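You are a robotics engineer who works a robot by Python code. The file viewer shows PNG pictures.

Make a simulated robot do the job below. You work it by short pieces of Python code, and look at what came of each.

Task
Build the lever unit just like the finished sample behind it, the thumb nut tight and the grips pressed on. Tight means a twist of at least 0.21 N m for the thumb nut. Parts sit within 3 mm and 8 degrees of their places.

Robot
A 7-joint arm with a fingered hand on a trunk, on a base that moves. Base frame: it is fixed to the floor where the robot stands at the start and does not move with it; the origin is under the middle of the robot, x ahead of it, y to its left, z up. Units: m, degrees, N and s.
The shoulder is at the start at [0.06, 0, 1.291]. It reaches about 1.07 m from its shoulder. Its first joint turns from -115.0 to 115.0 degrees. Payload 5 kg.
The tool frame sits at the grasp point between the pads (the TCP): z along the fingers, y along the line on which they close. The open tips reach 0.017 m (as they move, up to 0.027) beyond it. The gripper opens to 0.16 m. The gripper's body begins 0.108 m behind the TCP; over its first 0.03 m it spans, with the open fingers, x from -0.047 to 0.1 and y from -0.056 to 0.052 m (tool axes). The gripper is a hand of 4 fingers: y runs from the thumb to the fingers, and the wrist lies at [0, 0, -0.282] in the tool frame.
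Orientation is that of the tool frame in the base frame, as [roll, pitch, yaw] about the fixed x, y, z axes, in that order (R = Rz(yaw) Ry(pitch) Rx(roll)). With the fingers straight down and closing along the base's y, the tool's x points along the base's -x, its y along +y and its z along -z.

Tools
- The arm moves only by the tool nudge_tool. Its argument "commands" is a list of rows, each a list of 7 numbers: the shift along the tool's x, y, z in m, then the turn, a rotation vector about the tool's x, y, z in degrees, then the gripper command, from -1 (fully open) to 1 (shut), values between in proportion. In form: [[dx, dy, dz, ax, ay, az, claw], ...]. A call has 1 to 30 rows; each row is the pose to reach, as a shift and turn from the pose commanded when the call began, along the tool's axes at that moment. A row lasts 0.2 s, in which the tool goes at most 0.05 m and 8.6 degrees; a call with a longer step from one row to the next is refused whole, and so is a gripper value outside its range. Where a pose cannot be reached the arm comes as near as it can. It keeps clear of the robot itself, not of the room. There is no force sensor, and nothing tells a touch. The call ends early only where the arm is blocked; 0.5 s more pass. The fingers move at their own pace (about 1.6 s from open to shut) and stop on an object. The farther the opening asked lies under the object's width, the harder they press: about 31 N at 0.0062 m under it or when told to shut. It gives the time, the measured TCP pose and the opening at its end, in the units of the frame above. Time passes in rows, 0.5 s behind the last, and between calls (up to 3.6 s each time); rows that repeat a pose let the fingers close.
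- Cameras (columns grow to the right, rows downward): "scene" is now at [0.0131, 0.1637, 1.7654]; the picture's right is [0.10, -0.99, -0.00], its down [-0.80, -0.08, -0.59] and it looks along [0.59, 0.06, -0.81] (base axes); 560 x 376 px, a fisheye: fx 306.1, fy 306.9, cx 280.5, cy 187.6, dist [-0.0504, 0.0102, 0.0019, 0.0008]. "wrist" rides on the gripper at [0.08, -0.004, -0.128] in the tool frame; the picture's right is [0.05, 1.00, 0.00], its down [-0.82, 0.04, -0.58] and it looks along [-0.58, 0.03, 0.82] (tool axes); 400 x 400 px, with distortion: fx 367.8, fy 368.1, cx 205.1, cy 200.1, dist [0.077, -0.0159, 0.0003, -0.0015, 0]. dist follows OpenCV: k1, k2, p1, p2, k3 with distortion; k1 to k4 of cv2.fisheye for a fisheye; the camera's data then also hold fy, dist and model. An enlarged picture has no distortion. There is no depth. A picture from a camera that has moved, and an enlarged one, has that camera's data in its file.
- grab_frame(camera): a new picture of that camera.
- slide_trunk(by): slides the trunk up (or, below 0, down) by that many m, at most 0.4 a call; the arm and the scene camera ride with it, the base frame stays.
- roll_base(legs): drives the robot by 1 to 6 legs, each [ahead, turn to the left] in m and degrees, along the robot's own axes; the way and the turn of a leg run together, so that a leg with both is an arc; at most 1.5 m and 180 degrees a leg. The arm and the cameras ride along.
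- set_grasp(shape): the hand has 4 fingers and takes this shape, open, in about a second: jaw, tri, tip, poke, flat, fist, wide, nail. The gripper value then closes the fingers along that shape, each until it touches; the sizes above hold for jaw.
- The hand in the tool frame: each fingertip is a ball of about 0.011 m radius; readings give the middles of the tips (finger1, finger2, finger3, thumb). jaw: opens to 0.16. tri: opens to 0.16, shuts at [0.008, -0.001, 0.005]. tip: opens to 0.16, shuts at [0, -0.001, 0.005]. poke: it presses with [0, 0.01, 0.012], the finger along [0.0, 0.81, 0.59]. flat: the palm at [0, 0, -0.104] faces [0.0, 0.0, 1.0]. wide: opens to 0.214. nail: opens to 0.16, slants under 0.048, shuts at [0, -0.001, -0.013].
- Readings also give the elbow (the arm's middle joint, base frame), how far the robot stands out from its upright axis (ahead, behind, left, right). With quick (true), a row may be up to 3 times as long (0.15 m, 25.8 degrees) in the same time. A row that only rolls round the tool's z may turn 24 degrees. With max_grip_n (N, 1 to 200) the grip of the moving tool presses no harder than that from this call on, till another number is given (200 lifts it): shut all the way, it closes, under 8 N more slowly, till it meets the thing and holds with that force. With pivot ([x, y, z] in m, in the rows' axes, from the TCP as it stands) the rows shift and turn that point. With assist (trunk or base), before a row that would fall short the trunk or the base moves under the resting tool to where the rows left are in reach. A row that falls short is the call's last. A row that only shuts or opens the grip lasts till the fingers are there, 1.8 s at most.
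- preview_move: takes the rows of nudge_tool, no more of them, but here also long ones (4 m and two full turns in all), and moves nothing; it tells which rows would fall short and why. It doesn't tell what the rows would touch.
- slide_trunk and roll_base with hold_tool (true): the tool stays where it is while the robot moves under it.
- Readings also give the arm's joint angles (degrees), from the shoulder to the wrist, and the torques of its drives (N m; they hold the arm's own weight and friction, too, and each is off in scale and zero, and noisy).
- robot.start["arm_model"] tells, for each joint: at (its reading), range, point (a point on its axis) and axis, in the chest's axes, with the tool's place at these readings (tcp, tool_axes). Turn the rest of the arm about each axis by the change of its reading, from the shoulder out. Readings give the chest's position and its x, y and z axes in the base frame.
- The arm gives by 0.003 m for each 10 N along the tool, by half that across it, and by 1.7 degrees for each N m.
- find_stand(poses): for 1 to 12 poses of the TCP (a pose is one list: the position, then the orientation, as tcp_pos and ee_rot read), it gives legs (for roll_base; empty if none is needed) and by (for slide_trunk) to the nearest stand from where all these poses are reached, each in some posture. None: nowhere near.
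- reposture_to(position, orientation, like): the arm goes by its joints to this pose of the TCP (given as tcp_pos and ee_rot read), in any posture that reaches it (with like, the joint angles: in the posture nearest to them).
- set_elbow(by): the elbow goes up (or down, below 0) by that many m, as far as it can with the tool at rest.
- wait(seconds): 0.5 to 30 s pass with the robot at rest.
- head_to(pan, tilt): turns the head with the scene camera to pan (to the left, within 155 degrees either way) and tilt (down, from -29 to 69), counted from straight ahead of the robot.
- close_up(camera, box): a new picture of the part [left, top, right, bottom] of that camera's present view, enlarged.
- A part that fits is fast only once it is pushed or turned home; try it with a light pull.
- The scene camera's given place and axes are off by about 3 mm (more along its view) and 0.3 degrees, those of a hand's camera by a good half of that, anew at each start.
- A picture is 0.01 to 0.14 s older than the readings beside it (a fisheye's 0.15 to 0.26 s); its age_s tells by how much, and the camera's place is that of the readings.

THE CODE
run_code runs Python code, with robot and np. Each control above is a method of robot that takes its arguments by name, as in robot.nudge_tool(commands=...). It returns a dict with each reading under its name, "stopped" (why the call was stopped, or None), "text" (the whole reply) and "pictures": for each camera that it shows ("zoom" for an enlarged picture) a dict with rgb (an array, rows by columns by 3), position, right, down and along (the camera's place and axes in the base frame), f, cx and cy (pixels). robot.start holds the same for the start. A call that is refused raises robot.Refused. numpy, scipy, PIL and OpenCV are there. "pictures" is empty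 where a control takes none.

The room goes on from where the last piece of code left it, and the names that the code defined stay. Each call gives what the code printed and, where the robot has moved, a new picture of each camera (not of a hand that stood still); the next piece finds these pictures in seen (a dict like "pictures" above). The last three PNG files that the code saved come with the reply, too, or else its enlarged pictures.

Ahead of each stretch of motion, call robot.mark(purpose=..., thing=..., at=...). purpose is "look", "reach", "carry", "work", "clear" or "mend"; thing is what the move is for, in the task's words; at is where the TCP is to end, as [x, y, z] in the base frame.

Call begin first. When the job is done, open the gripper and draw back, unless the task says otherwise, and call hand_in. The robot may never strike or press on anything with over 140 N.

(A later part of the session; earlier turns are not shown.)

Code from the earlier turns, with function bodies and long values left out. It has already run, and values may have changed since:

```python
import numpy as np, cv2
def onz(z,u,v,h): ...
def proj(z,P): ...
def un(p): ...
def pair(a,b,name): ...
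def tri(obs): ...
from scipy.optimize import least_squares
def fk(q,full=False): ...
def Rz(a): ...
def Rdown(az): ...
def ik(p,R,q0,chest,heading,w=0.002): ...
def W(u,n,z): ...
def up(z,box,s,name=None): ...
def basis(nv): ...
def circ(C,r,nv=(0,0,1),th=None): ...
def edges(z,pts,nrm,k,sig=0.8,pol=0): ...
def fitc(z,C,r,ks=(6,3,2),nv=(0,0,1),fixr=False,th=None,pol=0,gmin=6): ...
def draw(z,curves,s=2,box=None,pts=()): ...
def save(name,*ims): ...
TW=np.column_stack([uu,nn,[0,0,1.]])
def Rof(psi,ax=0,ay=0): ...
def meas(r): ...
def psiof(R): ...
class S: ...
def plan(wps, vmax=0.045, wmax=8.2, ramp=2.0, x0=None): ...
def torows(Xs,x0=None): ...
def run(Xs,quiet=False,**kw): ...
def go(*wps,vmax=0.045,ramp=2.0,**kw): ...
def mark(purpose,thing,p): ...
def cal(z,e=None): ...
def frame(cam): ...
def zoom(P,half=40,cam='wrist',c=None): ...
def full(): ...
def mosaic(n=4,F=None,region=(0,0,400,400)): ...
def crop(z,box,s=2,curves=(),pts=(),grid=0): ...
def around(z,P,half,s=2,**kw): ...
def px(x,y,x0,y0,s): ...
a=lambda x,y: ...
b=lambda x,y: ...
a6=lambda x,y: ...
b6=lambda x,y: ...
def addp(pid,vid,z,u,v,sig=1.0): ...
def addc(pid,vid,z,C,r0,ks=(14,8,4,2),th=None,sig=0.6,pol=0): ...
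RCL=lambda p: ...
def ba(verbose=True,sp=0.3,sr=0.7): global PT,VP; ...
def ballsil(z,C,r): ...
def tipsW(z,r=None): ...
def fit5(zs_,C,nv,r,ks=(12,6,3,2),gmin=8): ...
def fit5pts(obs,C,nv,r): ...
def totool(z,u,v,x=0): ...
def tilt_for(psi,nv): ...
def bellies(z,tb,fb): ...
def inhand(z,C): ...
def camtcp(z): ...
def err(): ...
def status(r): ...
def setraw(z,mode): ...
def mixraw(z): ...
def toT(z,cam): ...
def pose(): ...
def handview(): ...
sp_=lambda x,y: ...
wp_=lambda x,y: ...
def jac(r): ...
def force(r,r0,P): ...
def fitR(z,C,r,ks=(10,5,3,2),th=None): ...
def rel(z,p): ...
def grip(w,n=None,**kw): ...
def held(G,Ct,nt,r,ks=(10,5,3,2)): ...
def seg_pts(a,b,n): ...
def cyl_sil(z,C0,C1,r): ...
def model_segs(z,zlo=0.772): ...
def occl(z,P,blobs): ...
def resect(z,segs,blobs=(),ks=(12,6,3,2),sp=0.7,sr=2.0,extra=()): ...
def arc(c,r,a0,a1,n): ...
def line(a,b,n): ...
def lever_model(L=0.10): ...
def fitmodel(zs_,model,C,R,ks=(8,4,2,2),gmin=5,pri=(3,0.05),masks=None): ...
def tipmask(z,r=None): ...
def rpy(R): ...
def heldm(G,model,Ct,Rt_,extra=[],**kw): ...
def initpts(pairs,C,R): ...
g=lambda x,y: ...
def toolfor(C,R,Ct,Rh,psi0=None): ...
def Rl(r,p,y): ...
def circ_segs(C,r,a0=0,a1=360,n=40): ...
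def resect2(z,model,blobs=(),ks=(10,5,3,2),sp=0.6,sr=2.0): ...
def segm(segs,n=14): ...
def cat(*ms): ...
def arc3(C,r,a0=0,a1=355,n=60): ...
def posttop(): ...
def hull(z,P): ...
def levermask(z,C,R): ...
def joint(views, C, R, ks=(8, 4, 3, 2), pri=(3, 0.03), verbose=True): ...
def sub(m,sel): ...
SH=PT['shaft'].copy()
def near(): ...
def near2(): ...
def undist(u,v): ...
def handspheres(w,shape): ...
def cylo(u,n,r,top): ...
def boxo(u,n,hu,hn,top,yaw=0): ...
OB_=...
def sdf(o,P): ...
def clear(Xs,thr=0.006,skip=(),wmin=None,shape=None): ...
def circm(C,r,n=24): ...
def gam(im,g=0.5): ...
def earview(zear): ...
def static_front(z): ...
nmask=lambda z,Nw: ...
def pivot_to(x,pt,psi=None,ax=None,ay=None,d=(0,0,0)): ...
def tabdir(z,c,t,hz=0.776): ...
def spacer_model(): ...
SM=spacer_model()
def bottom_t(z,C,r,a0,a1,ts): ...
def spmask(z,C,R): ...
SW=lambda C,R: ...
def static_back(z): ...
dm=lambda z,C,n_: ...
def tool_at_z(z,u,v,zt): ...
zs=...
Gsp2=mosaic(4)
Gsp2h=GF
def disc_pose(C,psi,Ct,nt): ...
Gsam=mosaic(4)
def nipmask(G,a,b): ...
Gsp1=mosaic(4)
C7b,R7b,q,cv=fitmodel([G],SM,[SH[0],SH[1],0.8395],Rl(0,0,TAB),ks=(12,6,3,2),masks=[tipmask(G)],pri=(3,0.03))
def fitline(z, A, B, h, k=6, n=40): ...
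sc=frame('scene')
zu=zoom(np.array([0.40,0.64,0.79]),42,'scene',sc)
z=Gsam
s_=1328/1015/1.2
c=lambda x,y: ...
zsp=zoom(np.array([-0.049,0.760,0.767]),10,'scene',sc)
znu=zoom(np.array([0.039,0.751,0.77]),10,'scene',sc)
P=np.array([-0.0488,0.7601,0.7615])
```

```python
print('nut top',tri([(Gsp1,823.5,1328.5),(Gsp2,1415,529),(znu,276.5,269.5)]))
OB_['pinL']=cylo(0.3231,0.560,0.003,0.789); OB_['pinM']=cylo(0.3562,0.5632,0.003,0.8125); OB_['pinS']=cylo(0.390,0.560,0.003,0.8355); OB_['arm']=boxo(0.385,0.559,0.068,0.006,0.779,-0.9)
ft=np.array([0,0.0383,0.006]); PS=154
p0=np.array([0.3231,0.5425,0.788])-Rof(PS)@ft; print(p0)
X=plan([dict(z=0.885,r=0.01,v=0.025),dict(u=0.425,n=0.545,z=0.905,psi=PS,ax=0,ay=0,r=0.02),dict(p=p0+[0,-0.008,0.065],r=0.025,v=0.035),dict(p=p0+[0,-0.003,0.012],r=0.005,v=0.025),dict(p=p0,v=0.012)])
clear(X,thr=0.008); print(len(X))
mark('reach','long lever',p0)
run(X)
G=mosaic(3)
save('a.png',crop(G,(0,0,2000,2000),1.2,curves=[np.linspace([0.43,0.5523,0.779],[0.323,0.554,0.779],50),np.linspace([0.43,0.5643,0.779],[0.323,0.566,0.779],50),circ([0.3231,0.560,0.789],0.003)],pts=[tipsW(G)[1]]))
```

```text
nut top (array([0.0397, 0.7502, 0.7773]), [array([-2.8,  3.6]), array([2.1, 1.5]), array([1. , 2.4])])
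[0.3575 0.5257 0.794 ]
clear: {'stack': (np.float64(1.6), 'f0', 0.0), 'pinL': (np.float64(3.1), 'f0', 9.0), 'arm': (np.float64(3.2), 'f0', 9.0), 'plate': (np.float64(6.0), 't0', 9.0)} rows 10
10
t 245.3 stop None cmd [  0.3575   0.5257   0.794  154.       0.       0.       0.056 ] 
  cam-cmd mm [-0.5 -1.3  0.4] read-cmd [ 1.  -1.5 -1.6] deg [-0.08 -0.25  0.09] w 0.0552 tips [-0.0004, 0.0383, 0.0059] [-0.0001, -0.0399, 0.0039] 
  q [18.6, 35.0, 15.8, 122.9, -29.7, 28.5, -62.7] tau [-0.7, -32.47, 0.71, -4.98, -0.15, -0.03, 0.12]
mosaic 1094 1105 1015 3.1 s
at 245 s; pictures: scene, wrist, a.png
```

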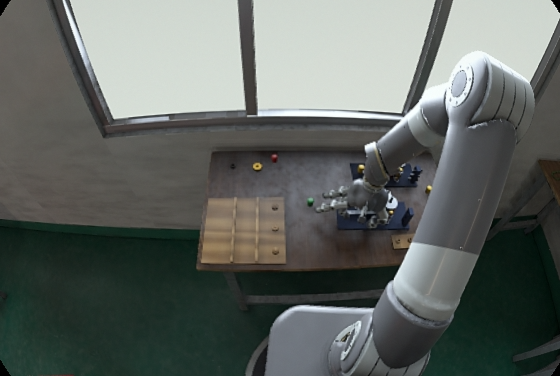

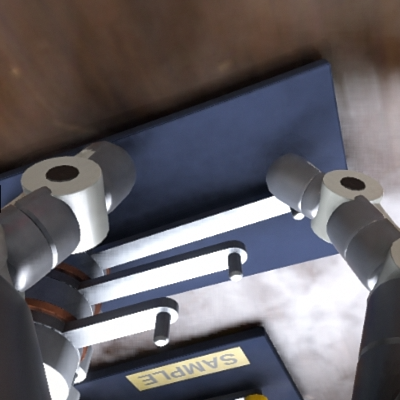

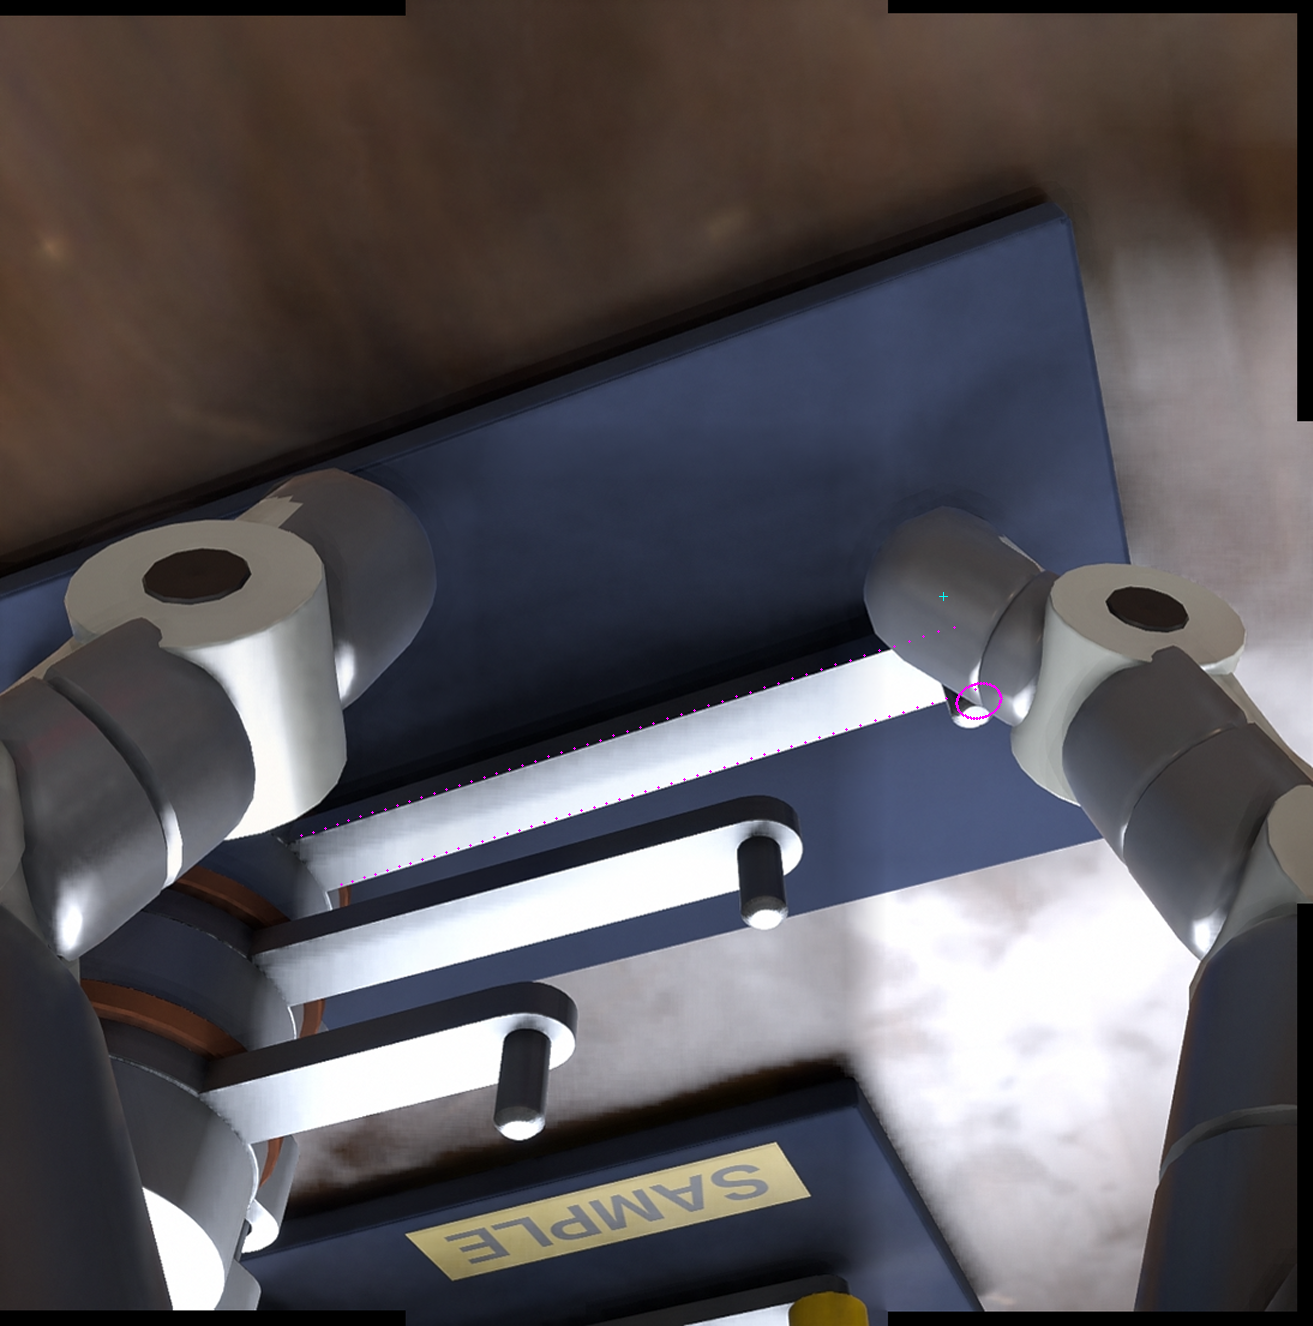

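```python
def yaws(z):
    out={}
    def ln(nm,P0,P1,k=8):
        r_=fitline(z,proj(z,np.array(P0)),proj(z,np.array(P1)),P0[2],k=k); out[nm]=r_; print(nm,r_[0].round(4),r_[1].round(4),round(r_[2],2),round(r_[3],2))
    return ln,out
ln,o=yaws(G)
ln('plate back',[0.35,0.6108,0.77],[0.30,0.613,0.77]); ln('plate back2',[0.42,0.6076,0.77],[0.365,0.610,0.77])
ln('long near',[0.425,0.5526,0.779],[0.34,0.554,0.779]); ln('long far',[0.425,0.5646,0.779],[0.335,0.566,0.779])
ln('med near',[0.428,0.5535,0.802],[0.362,0.557,0.802]); ln('short near',[0.428,0.553,0.825],[0.395,0.554,0.825])
print('pin',onz(G,972/1.2,713/1.2,0.789),onz(G,972/1.2,713/1.2,0.790),'finger',tipsW(G)[1])
print('pinM',onz(G,765/1.2,918/1.2,0.8125),'pinS',onz(G,520/1.2,1128/1.2,0.8355))
Gpins=mosaic(4)
```

```text
plate back [0.35   0.6107 0.77  ] [0.3    0.6131 0.77  ] -2.74 0.03
plate back2 [0.4199 0.6073 0.77  ] [0.365 0.61  0.77 ] -2.76 0.03
long near [0.4251 0.5529 0.779 ] [0.34   0.5541 0.779 ] -0.82 0.03
long far [0.4251 0.5649 0.779 ] [0.335  0.5662 0.779 ] -0.81 0.03
med near [0.4281 0.5536 0.802 ] [0.3619 0.5566 0.802 ] -2.54 0.03
short near [0.4284 0.5538 0.825 ] [0.3953 0.5549 0.825 ] -1.85 0.02
pin [0.3245 0.5618 0.789 ] [0.3244 0.5609 0.79  ] finger [0.323  0.5422 0.7882]
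pinM [0.3576 0.5645 0.8125] pinS [0.3901 0.5633 0.8355]
mosaic 1428 1443 1328 6.1 s
at 245 s; pictures: 1491_zoom.png, 1492_zoom.png, 1493_zoom.png
```

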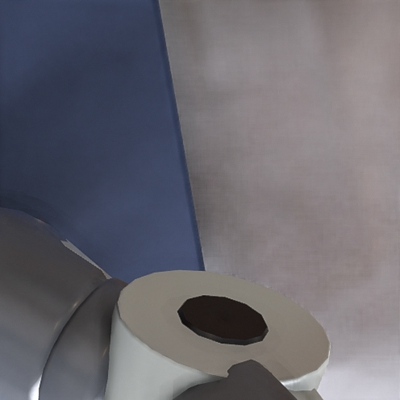

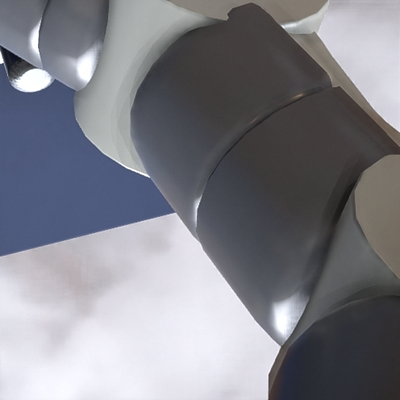

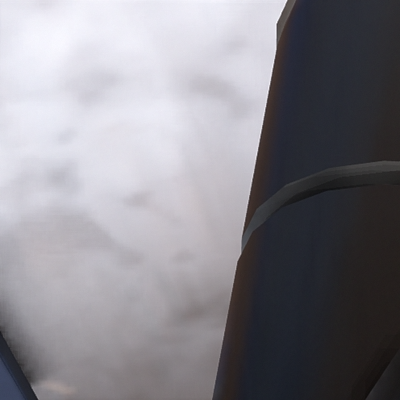

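```python
mark('work','long lever',S.x[:3]+[0.0012,0.0083,0])
go(dict(d=(0.0012,0.0083,0),v=0.003))
G=mosaic(3)
ln,o=yaws(G)
ln('plate back',[0.35,0.6108,0.77],[0.30,0.613,0.77]); ln('plate back2',[0.42,0.6076,0.77],[0.365,0.610,0.77])
ln('long near',[0.425,0.5535,0.779],[0.34,0.5567,0.779],12); ln('long far',[0.425,0.5655,0.779],[0.335,0.569,0.779],12)
ln('med near',[0.428,0.5535,0.802],[0.362,0.557,0.802]); ln('short near',[0.428,0.5538,0.825],[0.395,0.555,0.825])
save('a.png',crop(G,(100,350,1094,1050),1.5))
```

```text
t 246.8 stop None cmd [  0.3587   0.534    0.794  154.       0.       0.       0.056 ] 
  cam-cmd mm [-0.2 -0.6  0.7] read-cmd [ 0.7 -1.4 -1.3] deg [ 0.04 -0.14  0.15] w 0.0554 tips [-0.0004, 0.0383, 0.0059] [-0.0001, -0.0399, 0.0039] 
  q [18.6, 35.6, 16.0, 121.4, -29.8, 29.7, -63.3] tau [0.33, -33.53, 0.98, -5.76, 0.11, -0.09, 0.04]
mosaic 1094 1105 1015 3.0 s
plate back [0.35   0.6105 0.77  ] [0.3    0.6129 0.77  ] -2.78 0.03
plate back2 [0.4198 0.607  0.77  ] [0.365  0.6098 0.77  ] -2.87 0.06
long near [0.425  0.5536 0.779 ] [0.3401 0.5583 0.779 ] -3.12 0.04
long far [0.4251 0.5656 0.779 ] [0.3351 0.5706 0.779 ] -3.13 0.02
med near [0.4281 0.5538 0.802 ] [0.3622 0.5582 0.802 ] -3.81 0.03
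short near [0.428  0.5539 0.825 ] [0.3952 0.5556 0.825 ] -3.04 0.03
at 247 s; pictures: scene, wrist, a.png
```

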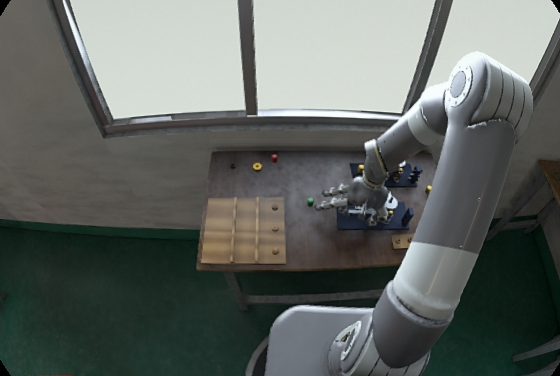

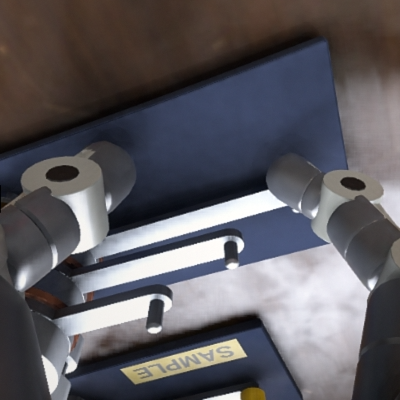

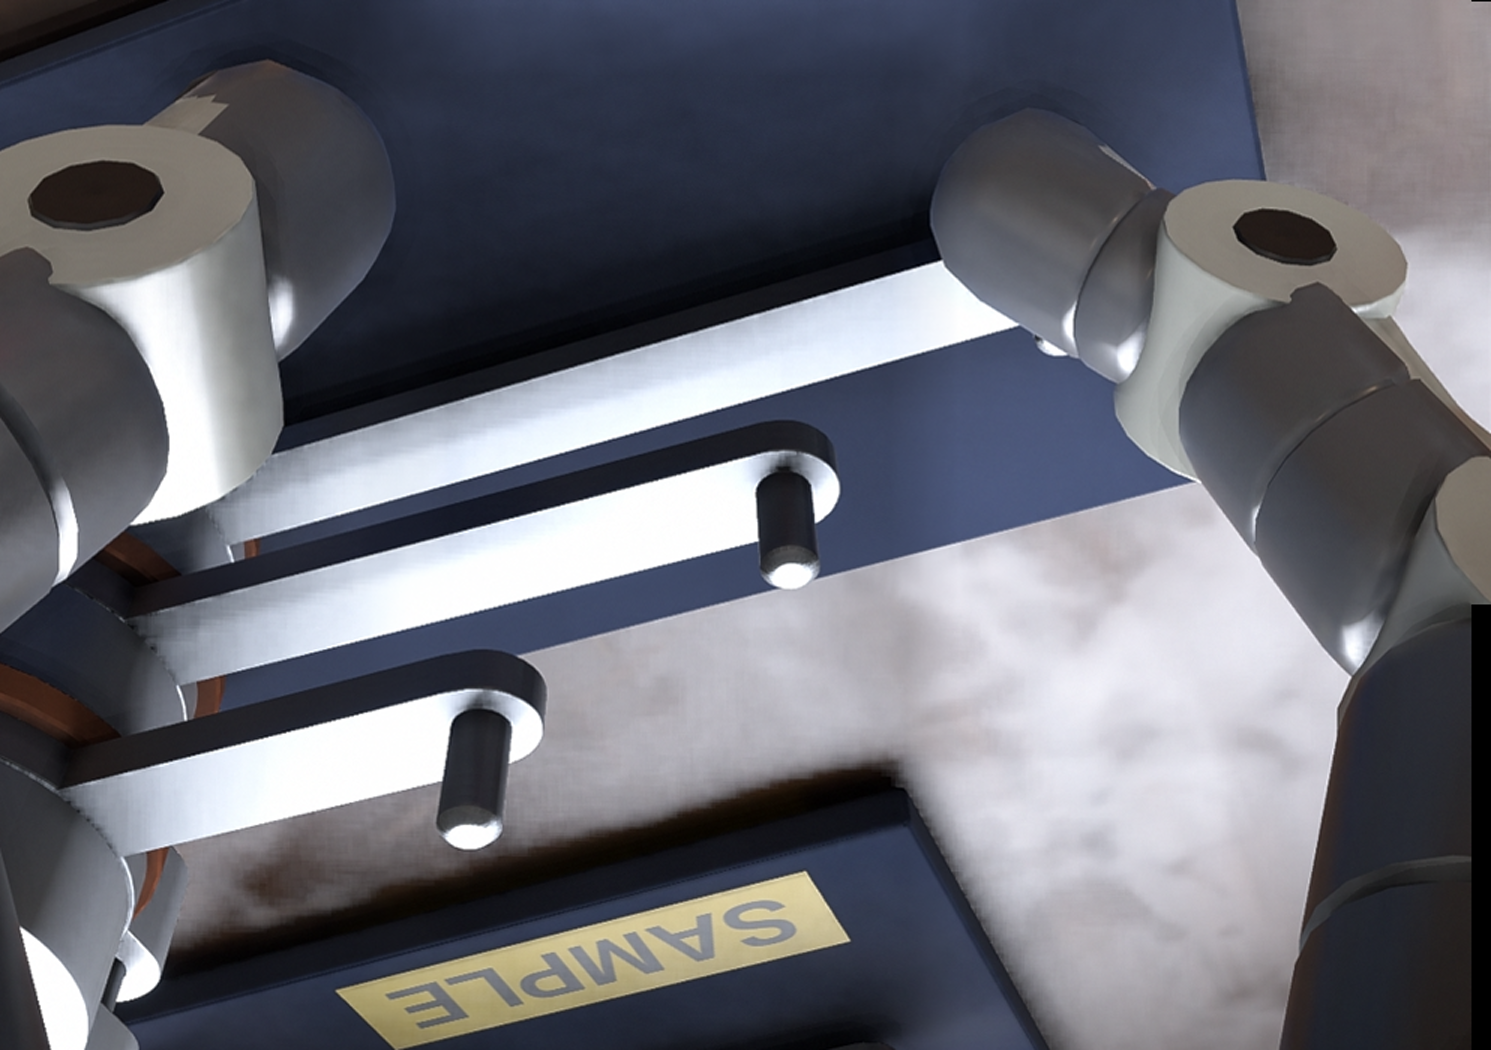

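```python
for i in range(23,44):
    x,r=S.log[i]; print(i,x.round(4),r['shape'],r['width'],np.round(r['fingertips'],4).tolist())
print(onz(zsp,279.5,274,0.768),onz(zsp,279.5,274,0.769))
```

```text
23 [-0.002  0.519  0.835 90.     0.     0.     0.042] tip 0.0423 [[0.0296, 0.1247, -0.0154], [-0.0001, 0.031, 0.0058], [-0.0295, 0.1253, -0.0148], [0.0003, -0.0337, 0.003]]
24 [-0.002  0.519  0.835 90.     0.     0.     0.056] nail 0.0559 [[0.0301, 0.1247, -0.015], [-0.0005, 0.0374, -0.0047], [-0.0298, 0.122, -0.0141], [0.0004, -0.0391, -0.0068]]
25 [-0.0044  0.5201  0.8003 90.     -3.      0.      0.024 ] nail 0.0277 [[0.0302, 0.123, -0.0128], [0.0, 0.0219, -0.0131], [-0.0302, 0.1209, -0.0125], [0.0001, -0.026, -0.0148]]
26 [-0.0053  0.521   0.771  93.     -2.      0.      0.024 ] nail 0.0235 [[0.0301, 0.1218, -0.0122], [-0.0005, 0.0218, -0.0116], [-0.0301, 0.125, -0.0147], [0.0002, -0.025, -0.0139]]
27 [-0.0053  0.521   0.771  93.     -2.      0.      0.004 ] nail 0.0083 [[0.0297, 0.1087, -0.0019], [-0.0001, 0.013, -0.013], [-0.0299, 0.1115, -0.0049], [0.0008, -0.0176, -0.0144]]
28 [-0.0053  0.521   0.785  93.     -2.      0.      0.004 ] nail 0.0068 [[0.0307, 0.1059, -0.0001], [-0.0003, 0.0138, -0.0118], [-0.0304, 0.0959, 0.0038], [0.0005, -0.0171, -0.0138]]
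29 [-0.0053  0.521   0.785  93.     -2.      0.      0.    ] nail 0.0052 [[0.03, 0.1028, 0.0024], [0.0001, 0.0119, -0.012], [-0.0294, 0.0949, 0.0035], [0.0005, -0.0171, -0.0138]]
30 [ 0.4192  0.561   0.8662 89.1752 -2.8272 -3.8029  0.    ] nail 0.0051 [[0.0296, 0.1016, 0.0021], [0.0001, 0.0119, -0.012], [-0.0294, 0.0949, 0.0035], [-0.0011, -0.0159, -0.0139]]
31 [ 0.4192  0.561   0.8472 89.1752 -2.8272 -3.8029  0.    ] nail 0.0051 [[0.0296, 0.1016, 0.0021], [0.0001, 0.0119, -0.012], [-0.0294, 0.0949, 0.0035], [-0.0011, -0.0159, -0.0139]]
32 [ 0.4195  0.5614  0.778  89.1752 -2.8272 -3.8029  0.004 ] nail 0.0049 [[0.0299, 0.1055, 0.0004], [0.0001, 0.0119, -0.012], [-0.0301, 0.094, 0.0057], [0.0001, -0.0183, -0.013]]
33 [ 0.4195  0.5614  0.778  89.1752 -2.8272 -3.8029  0.028 ] nail 0.0275 [[0.0308, 0.1242, -0.0141], [0.0004, 0.0235, -0.0114], [-0.0297, 0.1188, -0.0096], [0.0006, -0.0271, -0.0142]]
34 [  0.4884   0.4548   0.88   210.       0.       0.       0.028 ] nail 0.0275 [[0.0301, 0.1242, -0.0156], [0.0004, 0.0235, -0.0114], [-0.0296, 0.1246, -0.0158], [0.0006, -0.0271, -0.0142]]
35 [  0.4884   0.4548   0.82   210.       0.       0.       0.024 ] tip 0.0359 [[0.03, 0.12, -0.0108], [-0.0002, 0.0231, 0.0067], [-0.0299, 0.1189, -0.0099], [-0.0001, -0.0368, 0.0049]]
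36 [  0.4869   0.4552   0.7903 210.       0.       0.       0.024 ] tip 0.0243 [[0.0302, 0.1253, -0.0152], [-0.0002, 0.0223, 0.0056], [-0.0301, 0.1233, -0.0151], [0.0, -0.0246, 0.0044]]
37 [  0.4869   0.4552   0.7903 210.       0.       0.       0.004 ] tip 0.0105 [[0.0308, 0.1111, -0.0045], [-0.0002, 0.0141, 0.0061], [-0.0305, 0.11, -0.0031], [0.0002, -0.0158, 0.0019]]
38 [  0.4564   0.5223   0.8085 214.       0.       0.       0.004 ] tip 0.0105 [[0.0306, 0.0945, 0.0054], [-0.0002, 0.0141, 0.0061], [-0.0302, 0.0952, 0.0044], [0.0002, -0.0158, 0.0019]]
39 [  0.4565   0.5215   0.7975 214.       0.       0.       0.004 ] tip 0.0106 [[0.0306, 0.0945, 0.0054], [-0.0002, 0.0141, 0.0061], [-0.0302, 0.0952, 0.0044], [0.0002, -0.0158, 0.0019]]
40 [  0.456    0.5226   0.801  214.       0.       0.       0.004 ] tip 0.0106 [[0.0306, 0.0945, 0.0054], [-0.0002, 0.0141, 0.0061], [-0.0302, 0.0952, 0.0044], [0.0002, -0.0158, 0.0019]]
41 [  0.456    0.5226   0.7975 214.       0.       0.       0.004 ] tip 0.0107 [[0.0306, 0.0945, 0.0054], [-0.0002, 0.0141, 0.0061], [-0.0302, 0.0952, 0.0044], [0.0002, -0.0158, 0.0019]]
42 [  0.4541   0.5218   0.7944 203.       6.       0.       0.004 ] tip 0.0108 [[0.0306, 0.0945, 0.0054], [-0.0002, 0.0141, 0.0061], [-0.0302, 0.0952, 0.0044], [0.0002, -0.0158, 0.0019]]
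43 [  0.4541   0.5218   0.7969 203.       6.       0.       0.021 ] tip 0.0204 [[0.0301, 0.1115, -0.0039], [-0.0005, 0.0199, 0.0065], [-0.0293, 0.1112, -0.0053], [0.0003, -0.022, 0.0034]]
[-0.0497  0.7621  0.768 ] [-0.0496  0.7612  0.769 ]
at 247 s; pictures: none, as the robot has not moved
```

```python
print('table corner',onz(zs['b'],42,182,0.7615),onz(zs['b'],5,450,0.7615))
OB_['pinL']=cylo(0.3232,0.5648,0.003,0.789); OB_['arm']=boxo(0.385,0.5615,0.068,0.006,0.779,-3)
SP=np.array([-0.0497,0.7615,0.7695])
mark('clear','long lever',(0.28,0.56,0.87))
X=plan([dict(d=(0,-0.005,0.003),r=0.003,v=0.01),dict(d=(-0.01,-0.002,0.045),r=0.03,v=0.03),dict(u=0.26,n=0.57,z=0.87,psi=160)])
clear(X,thr=0.006); clear(np.r_[X[-1,:6],0.16],thr=0.03)
run(X,quiet=True)
mark('reach','spring',SP*[1,1,0]+[0,0,0.764])
S.r=robot.set_grasp(shape='nail'); S.shape='nail'; S.x[6]=0.16
X=plan([dict(u=0.03,n=0.715,z=0.85,psi=166,w=0.03,r=0.04,v=0.04),dict(p=SP*[1,1,0]+[0,0,0.795],w=0.028,v=0.02)])
clear(X,thr=0.01); print(len(X))
run(X,max_grip_n=5)
G=mosaic(3); Z=zoom(SP,33)
save('a.png',crop(G,(0,0,2000,2000),0.9),gam(crop(Z,(0,0,400,400),2.2,curves=[circ(SP,0.009)],grid=50),0.6))
```

```text
table corner [-0.1372  0.8383  0.7615] [-0.1329  0.6606  0.7615]
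clear: {'arm': (np.float64(2.4), 'f0', 0.0), 'pinL': (np.float64(1.4), 'f0', 0.0)} rows 7
clear: {} rows 1
clear: {} rows 15
15
t 252.9 stop None cmd [ -0.0497   0.7615   0.795  166.       0.       0.       0.028 ] 
  cam-cmd mm [ 0.5 -0.4  0.4] read-cmd [ 1.3  0.3 -0.6] deg [-0.07 -0.26  0.05] w 0.0295 tips [-0.0007, 0.0253, -0.0105] [-0.0001, -0.0268, -0.0132] 
  q [-24.6, 70.3, 18.7, 48.4, -40.9, 75.2, -63.3] tau [-0.67, -53.06, 1.8, -8.78, 0.07, -0.05, 0.22]
mosaic 1094 1105 1015 3.1 s
at 253 s; pictures: scene, wrist, a.png
```

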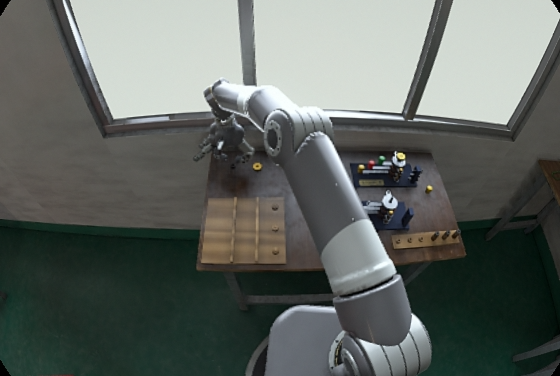

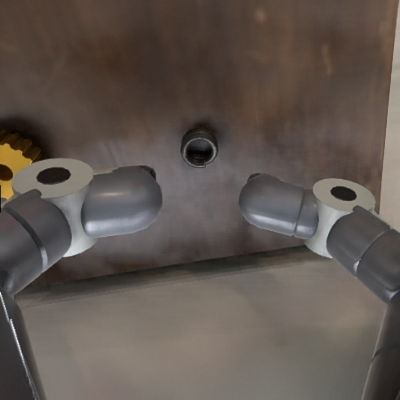

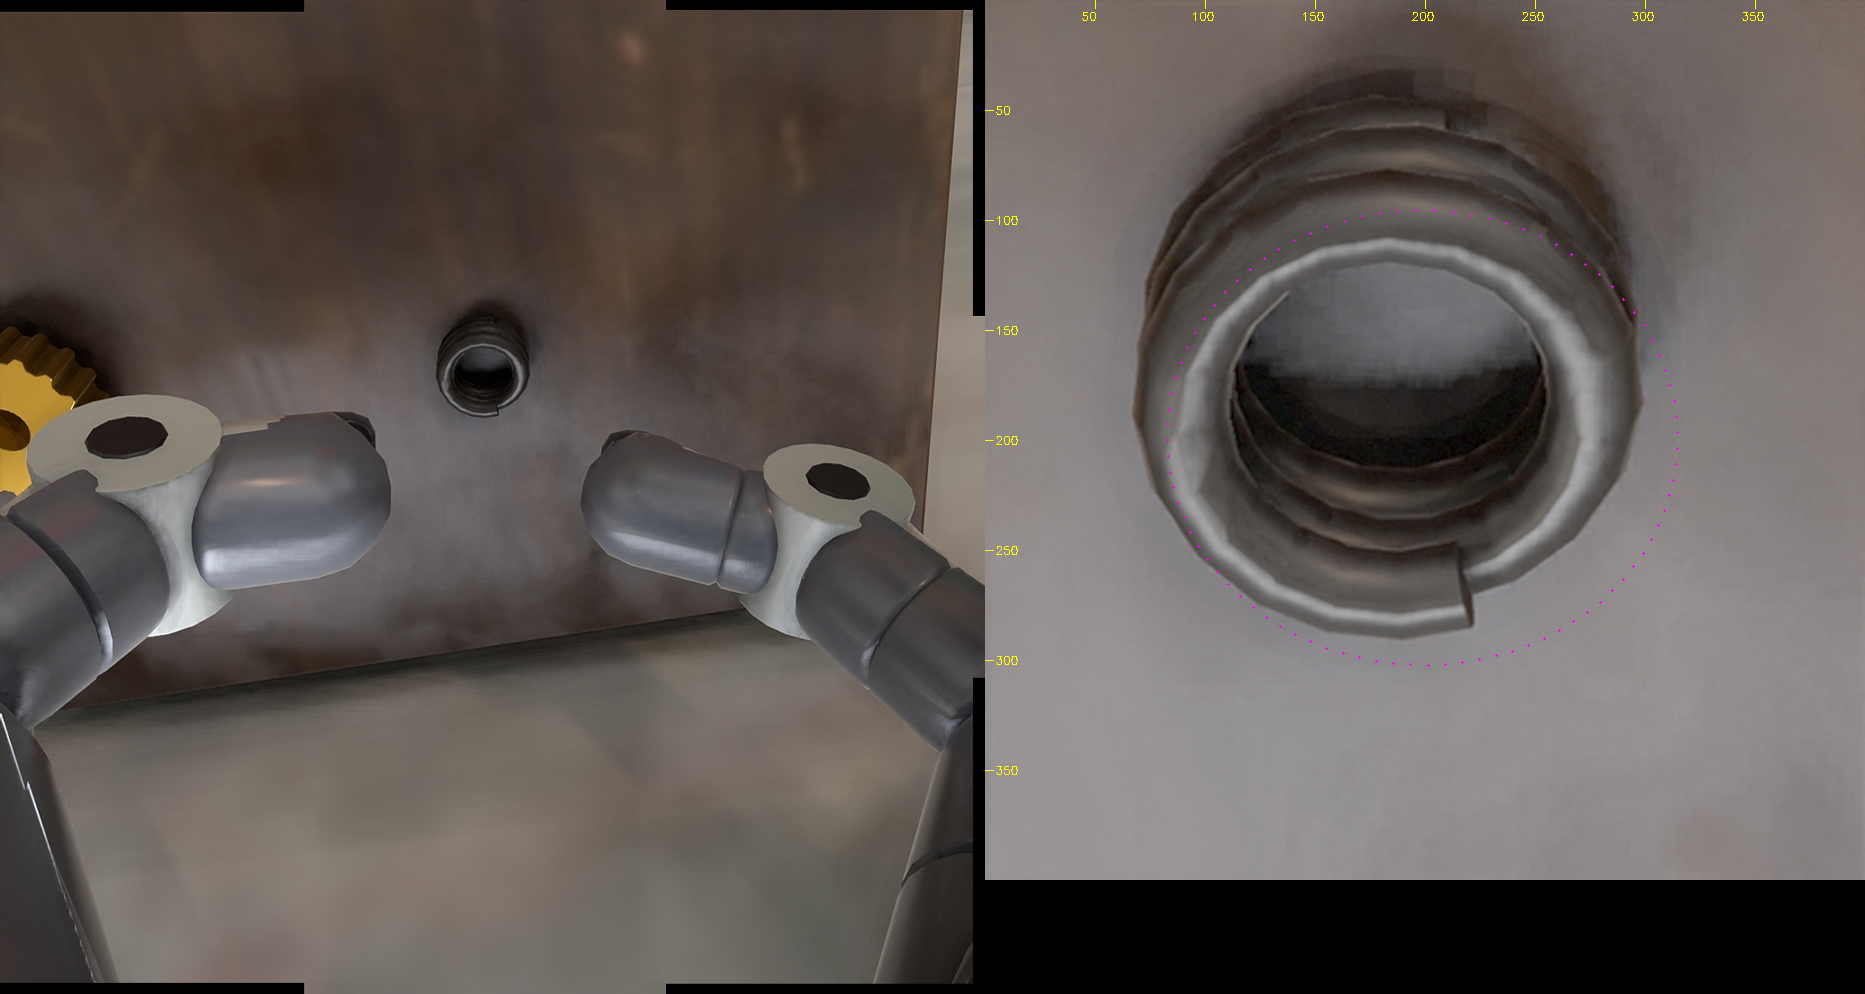

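```python
SPc=onz(Z,184,187,0.7690); print(SPc, np.linalg.norm(onz(Z,68,187,0.769)-onz(Z,298,183,0.769)))
r0=S.r
p=rel(Z,[SPc[0],SPc[1],0.7637]); print(p)
go(dict(p=p+[0,0,0.008],r=0.003,v=0.012),dict(p=p,v=0.005))
G=handview(); Z=near2()
print([t.round(4) for t in tipsW(G)],force(S.r,r0,TW@S.x[:3]))
save('a.png',gam(crop(G,(0,0,2000,2000),1.2),0.7),gam(crop(Z,(0,0,400,400),2.2,curves=[circ(SPc,0.009),circ(Z['tcp']+Z['Rt']@[0,0,-0.005],0.009)[::2]],grid=50),0.6))
```

```text
[-0.0488  0.7603  0.769 ] 0.01781907587545238
[-0.049   0.7605  0.7635]
t 254.6 stop None cmd [ -0.049    0.7605   0.7635 166.       0.       0.       0.028 ] 
  cam-cmd mm [ 0.9  0.4 -1. ] read-cmd [ 0.8  0.1 -2. ] deg [-0.09 -0.25  0.07] w 0.0295 tips [-0.0007, 0.0253, -0.0105] [-0.0001, -0.0268, -0.0132] 
  q [-24.7, 73.0, 18.6, 47.8, -40.6, 72.6, -62.4] tau [-0.95, -54.72, 1.55, -9.24, 0.1, -0.03, 0.17]
mosaic 763 688 1124 1.1 s
[array([-0.1754,  0.761 ,  0.7759]), array([-0.073 ,  0.7675,  0.7735]), array([-0.163 ,  0.8209,  0.7775]), array([-0.0226,  0.7543,  0.7763])] (array([ 1.1, -0.5, -0.5]), array([ 0.4, -1.2, -0.7, -0.4,  0.5,  0.2, -0.3]))
at 255 s; pictures: scene, wrist, a.png
```

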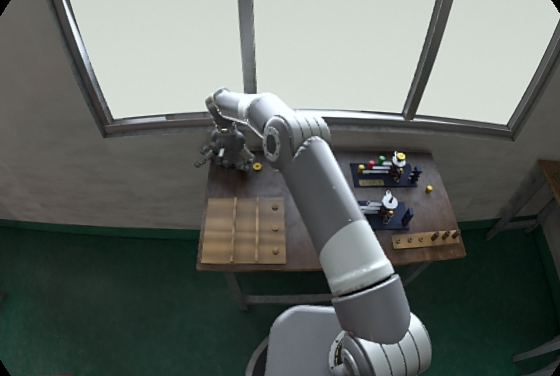

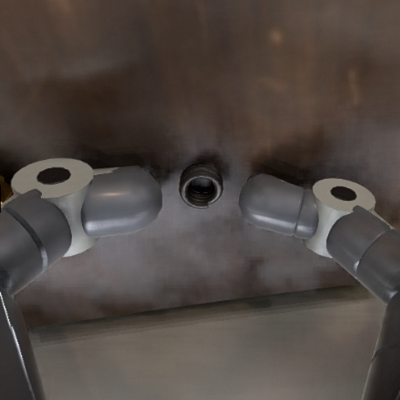

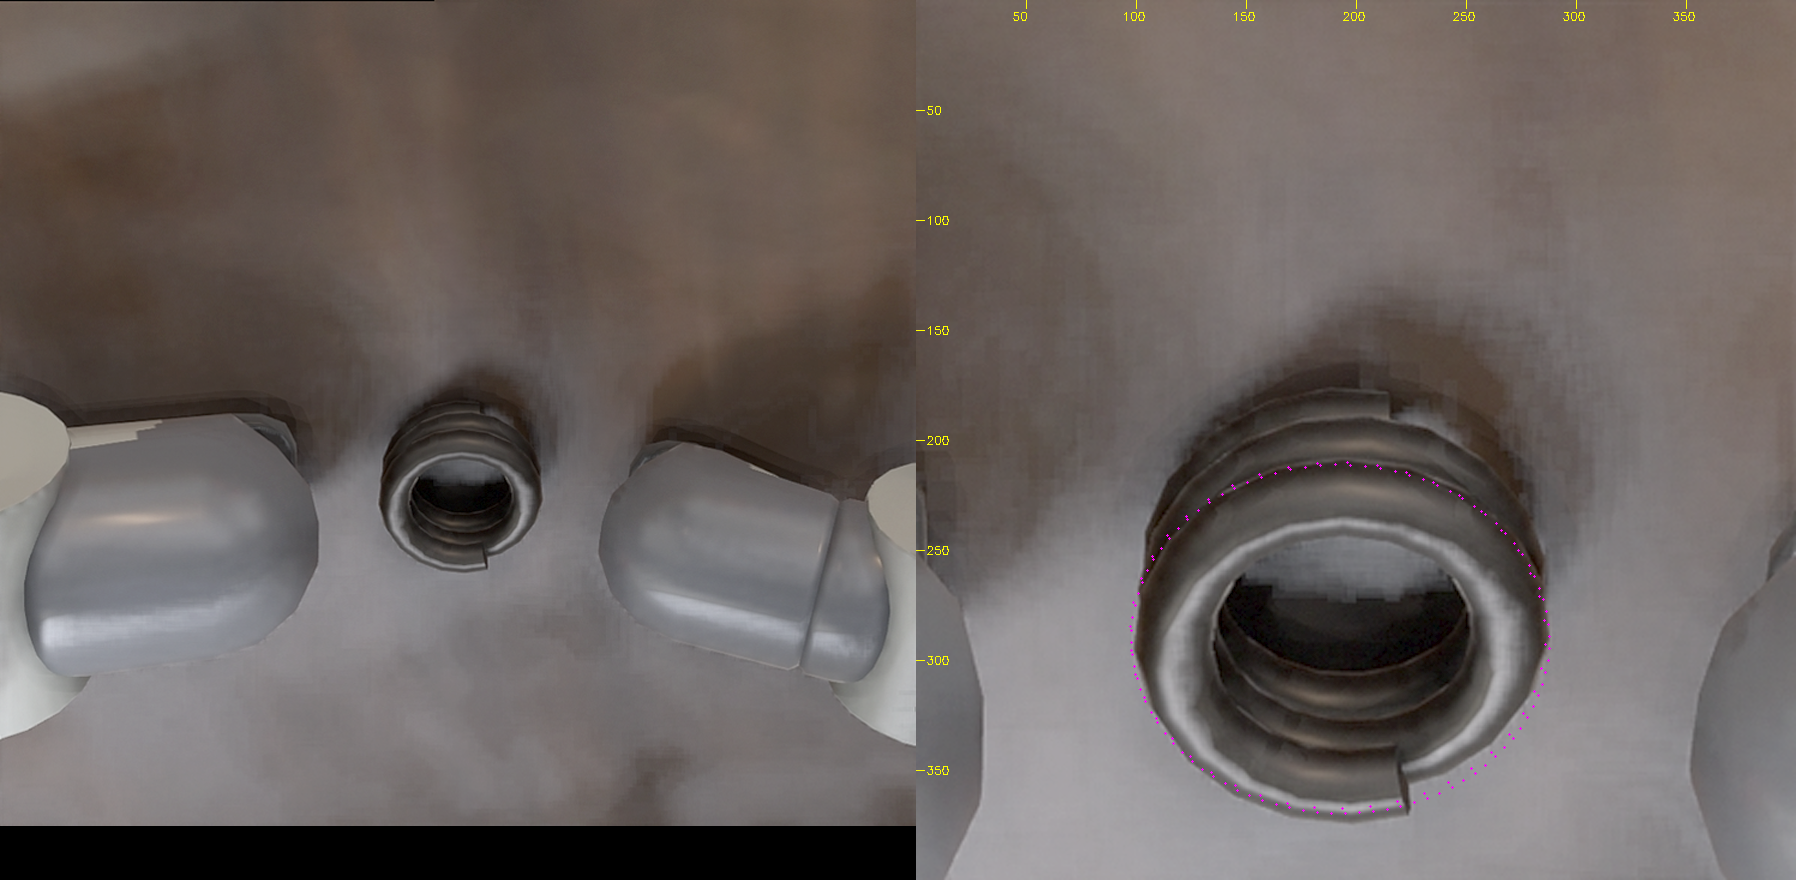

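```python
y=S.x.copy(); y[2]-=0.0004; y[6]=0.008
run([y],max_grip_n=5)
G=handview(); Z=toT(robot.close_up(camera='wrist',box=[155,140,250,235])['pictures']['zoom'],'wrist')
print(S.r['fingertips'])
save('a.png',gam(crop(G,(0,0,2000,2000),1.2),0.7),gam(crop(Z,(0,0,400,400),2.2,curves=[circ(SPc,0.009)],grid=50),0.6))
```

```text
t 256.1 stop None cmd [ -0.049    0.7605   0.7631 166.       0.       0.       0.008 ] 
  cam-cmd mm [-1.1  0.2  1.3] read-cmd [-0.2 -0.5 -0.4] deg [-0.03 -0.24  0.22] w 0.0114 tips [0.0004, 0.0142, -0.0126] [0.0002, -0.0206, -0.0141] 
  q [-24.8, 73.0, 18.6, 47.7, -40.6, 72.7, -62.4] tau [-0.17, -51.04, 1.54, -7.8, 0.03, -0.05, 0.08]
mosaic 763 688 1124 1.2 s
[[0.0292, 0.1142, -0.0055], [0.0004, 0.0142, -0.0126], [-0.0296, 0.1131, -0.0052], [0.0002, -0.0206, -0.0141]]
at 256 s; pictures: scene, wrist, a.png
```

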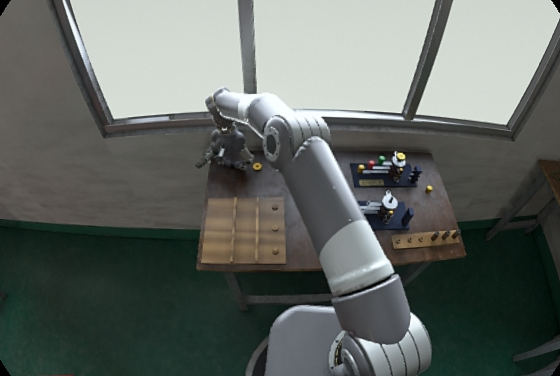

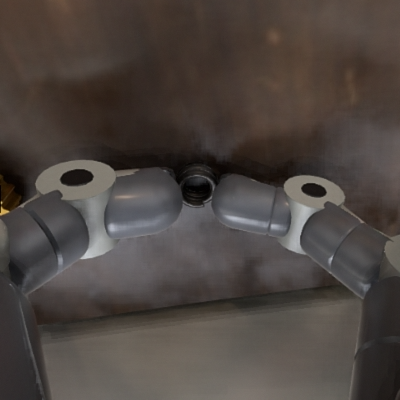

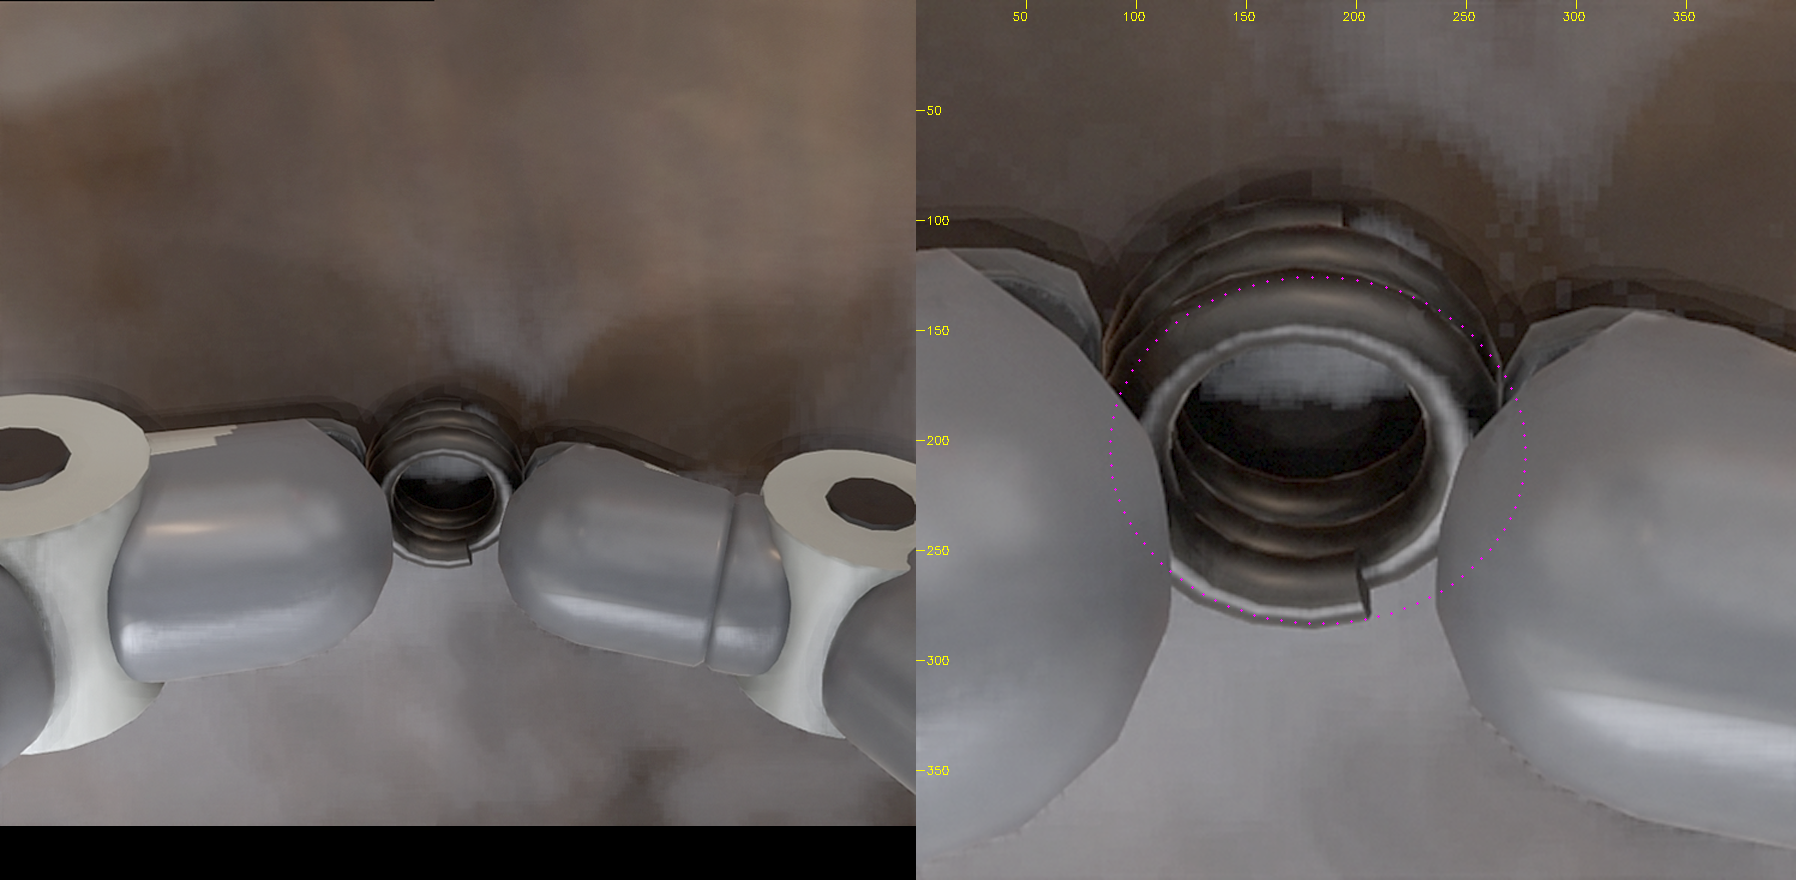

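```python
Z0=Z
mark('carry','spring',(SH[0],SH[1],0.85))
go(dict(d=(0,0,0.016),v=0.008))
G=handview(); Z=toT(robot.close_up(camera='wrist',box=[155,140,250,235])['pictures']['zoom'],'wrist')
print(S.r['fingertips'])
save('a.png',gam(crop(G,(0,0,2000,2000),1.2),0.7),gam(crop(Z,(0,0,400,400),2.2,grid=50),0.6))
```

```text
t 257.3 stop None cmd [ -0.049    0.7605   0.7791 166.       0.       0.       0.008 ] 
  cam-cmd mm [ 0.8 -1.3 -1. ] read-cmd [ 0.9 -0.1 -1.6] deg [-0.06 -0.2   0.18] w 0.0095 tips [0.0004, 0.0142, -0.0126] [0.0002, -0.0206, -0.0141] 
  q [-24.6, 71.5, 18.6, 48.5, -40.5, 73.6, -62.8] tau [-0.85, -53.11, 1.51, -8.73, -0.03, 0.11, 0.02]
mosaic 763 688 1124 1.2 s
[[0.0296, 0.1061, -0.0006], [0.0004, 0.0142, -0.0126], [-0.03, 0.1012, 0.0017], [0.0002, -0.0206, -0.0141]]
at 257 s; pictures: scene, wrist, a.png
```

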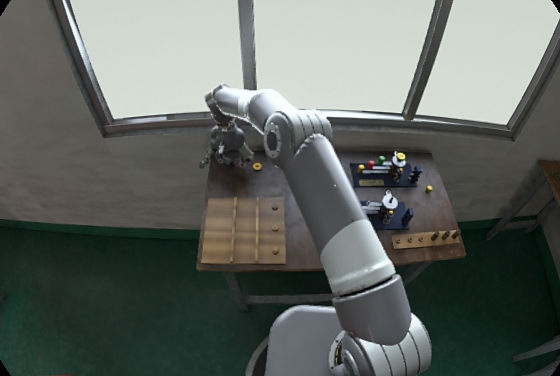

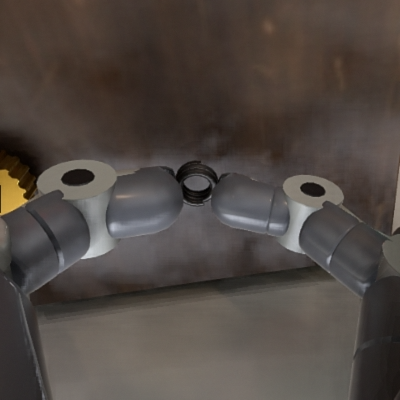

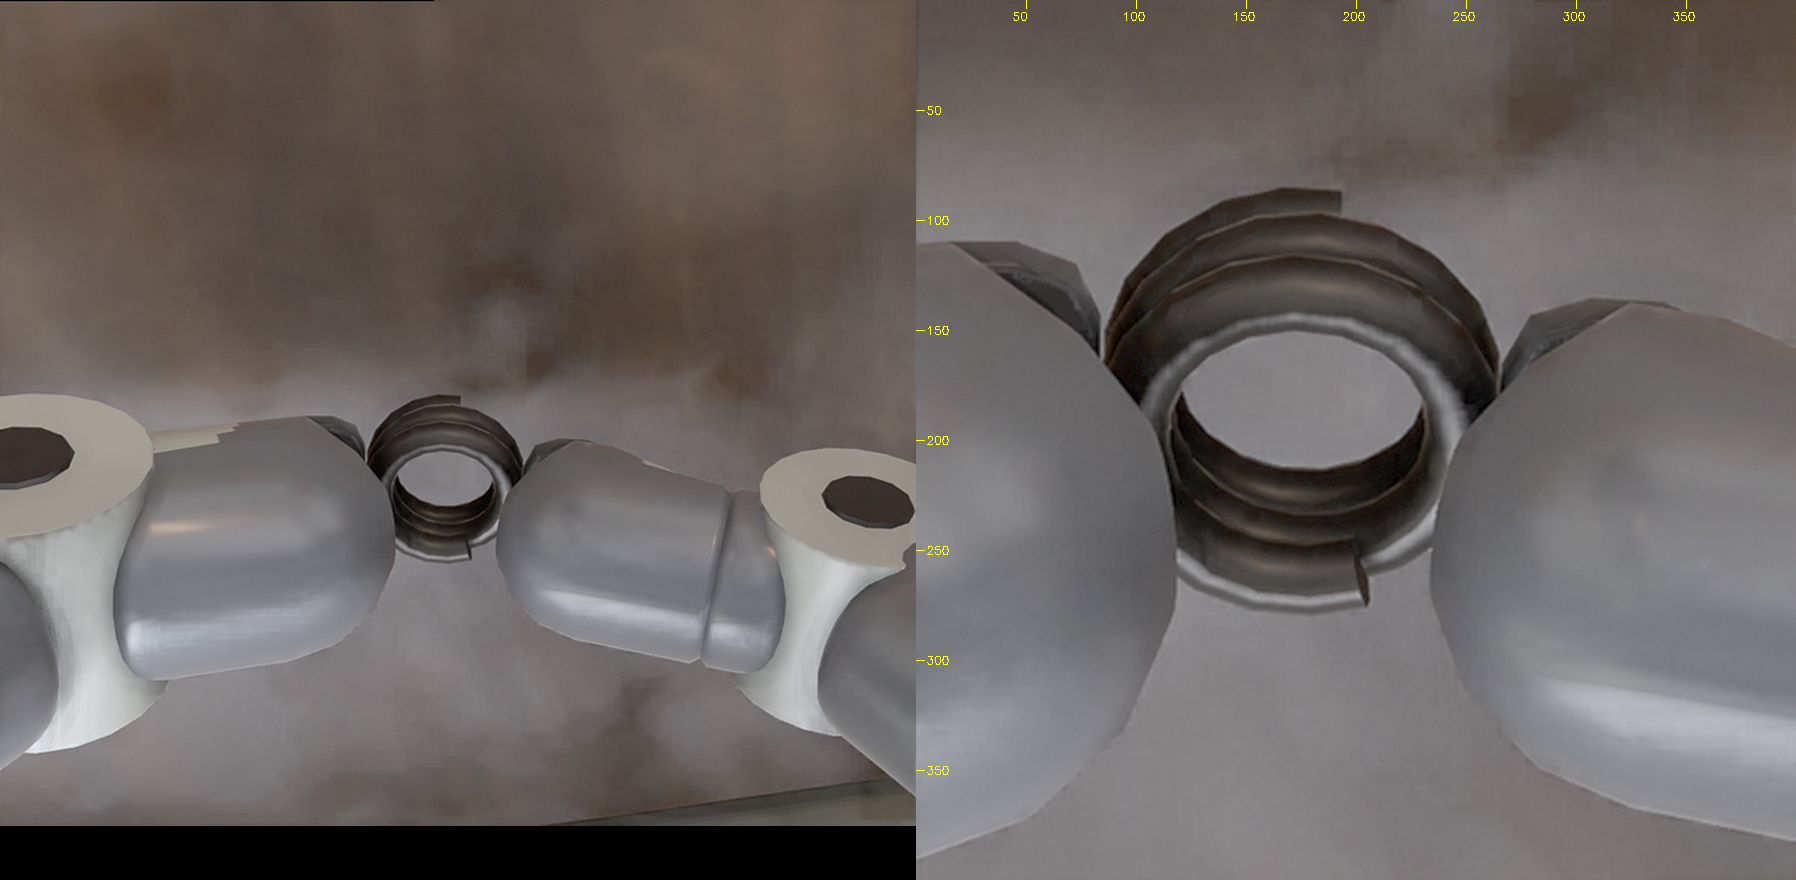

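```python
ST=tool_at_z(Z,176,196,-0.0045); print(ST)
S.sq=1
p=np.array([SH[0]-0.0005,SH[1]-0.0002,0.8825])-Rof(185)@ST; print(p)
X=plan([dict(z=0.85,u=-0.03,n=0.75,r=0.05,v=0.025),dict(p=p+[-0.07,0.02,0.02],psi=183,r=0.04,v=0.04),dict(p=p,psi=185,v=0.02)],ramp=3.5)
clear(X,wmin=0.011,thr=0.01); print(len(X))
run(X)
G=mosaic(3); Z=toT(robot.close_up(camera='wrist',box=[155,140,250,235])['pictures']['zoom'],'wrist')
C9,R9,q,cv3=fitmodel([G],SM,C7b,R7b,ks=(12,6,3,2),pri=(1.5,0.01),masks=[tipmask(G)+nipmask(G,ST,ST+[0,0,0.008])]); print(C9,rpy(R9),q,'spring',G['tcp']+G['Rt']@ST)
save('a.png',gam(crop(G,(200,150,950,900),1.3,curves=[cv3]),0.8),gam(crop(Z,(0,0,400,400),2.2,grid=50,curves=[circ(Z['tcp']+Z['Rt']@ST,0.009),circ([SH[0],SH[1],0.866],0.003)]),0.6))
```

```text
[ 0.0009 -0.0015 -0.0045]
[0.456  0.5585 0.878 ]
clear: {'table': (np.float64(5.6), 's3_0', 0.0)} rows 22
22
t 261.9 stop None cmd [  0.456    0.5585   0.878  185.       0.       0.       0.008 ] 
  cam-cmd mm [ 0.9 -1.  -0.3] read-cmd [ 1.4 -1.9 -1.1] deg [-0.05 -0.1  -0.2 ] w 0.0094 tips [0.0004, 0.0142, -0.0126] [0.0002, -0.0206, -0.0141] 
  q [36.6, 31.5, 25.9, 112.3, -32.8, 47.2, -111.8] tau [0.19, -34.62, 1.64, -7.46, -0.04, 0.06, 0.13]
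mosaic 1094 1105 1015 3.1 s
[0.458  0.5575 0.8394] [-0.29 -0.25 86.92] 1.0 spring [0.4581 0.5572 0.8824]
at 262 s; pictures: scene, wrist, a.png
```

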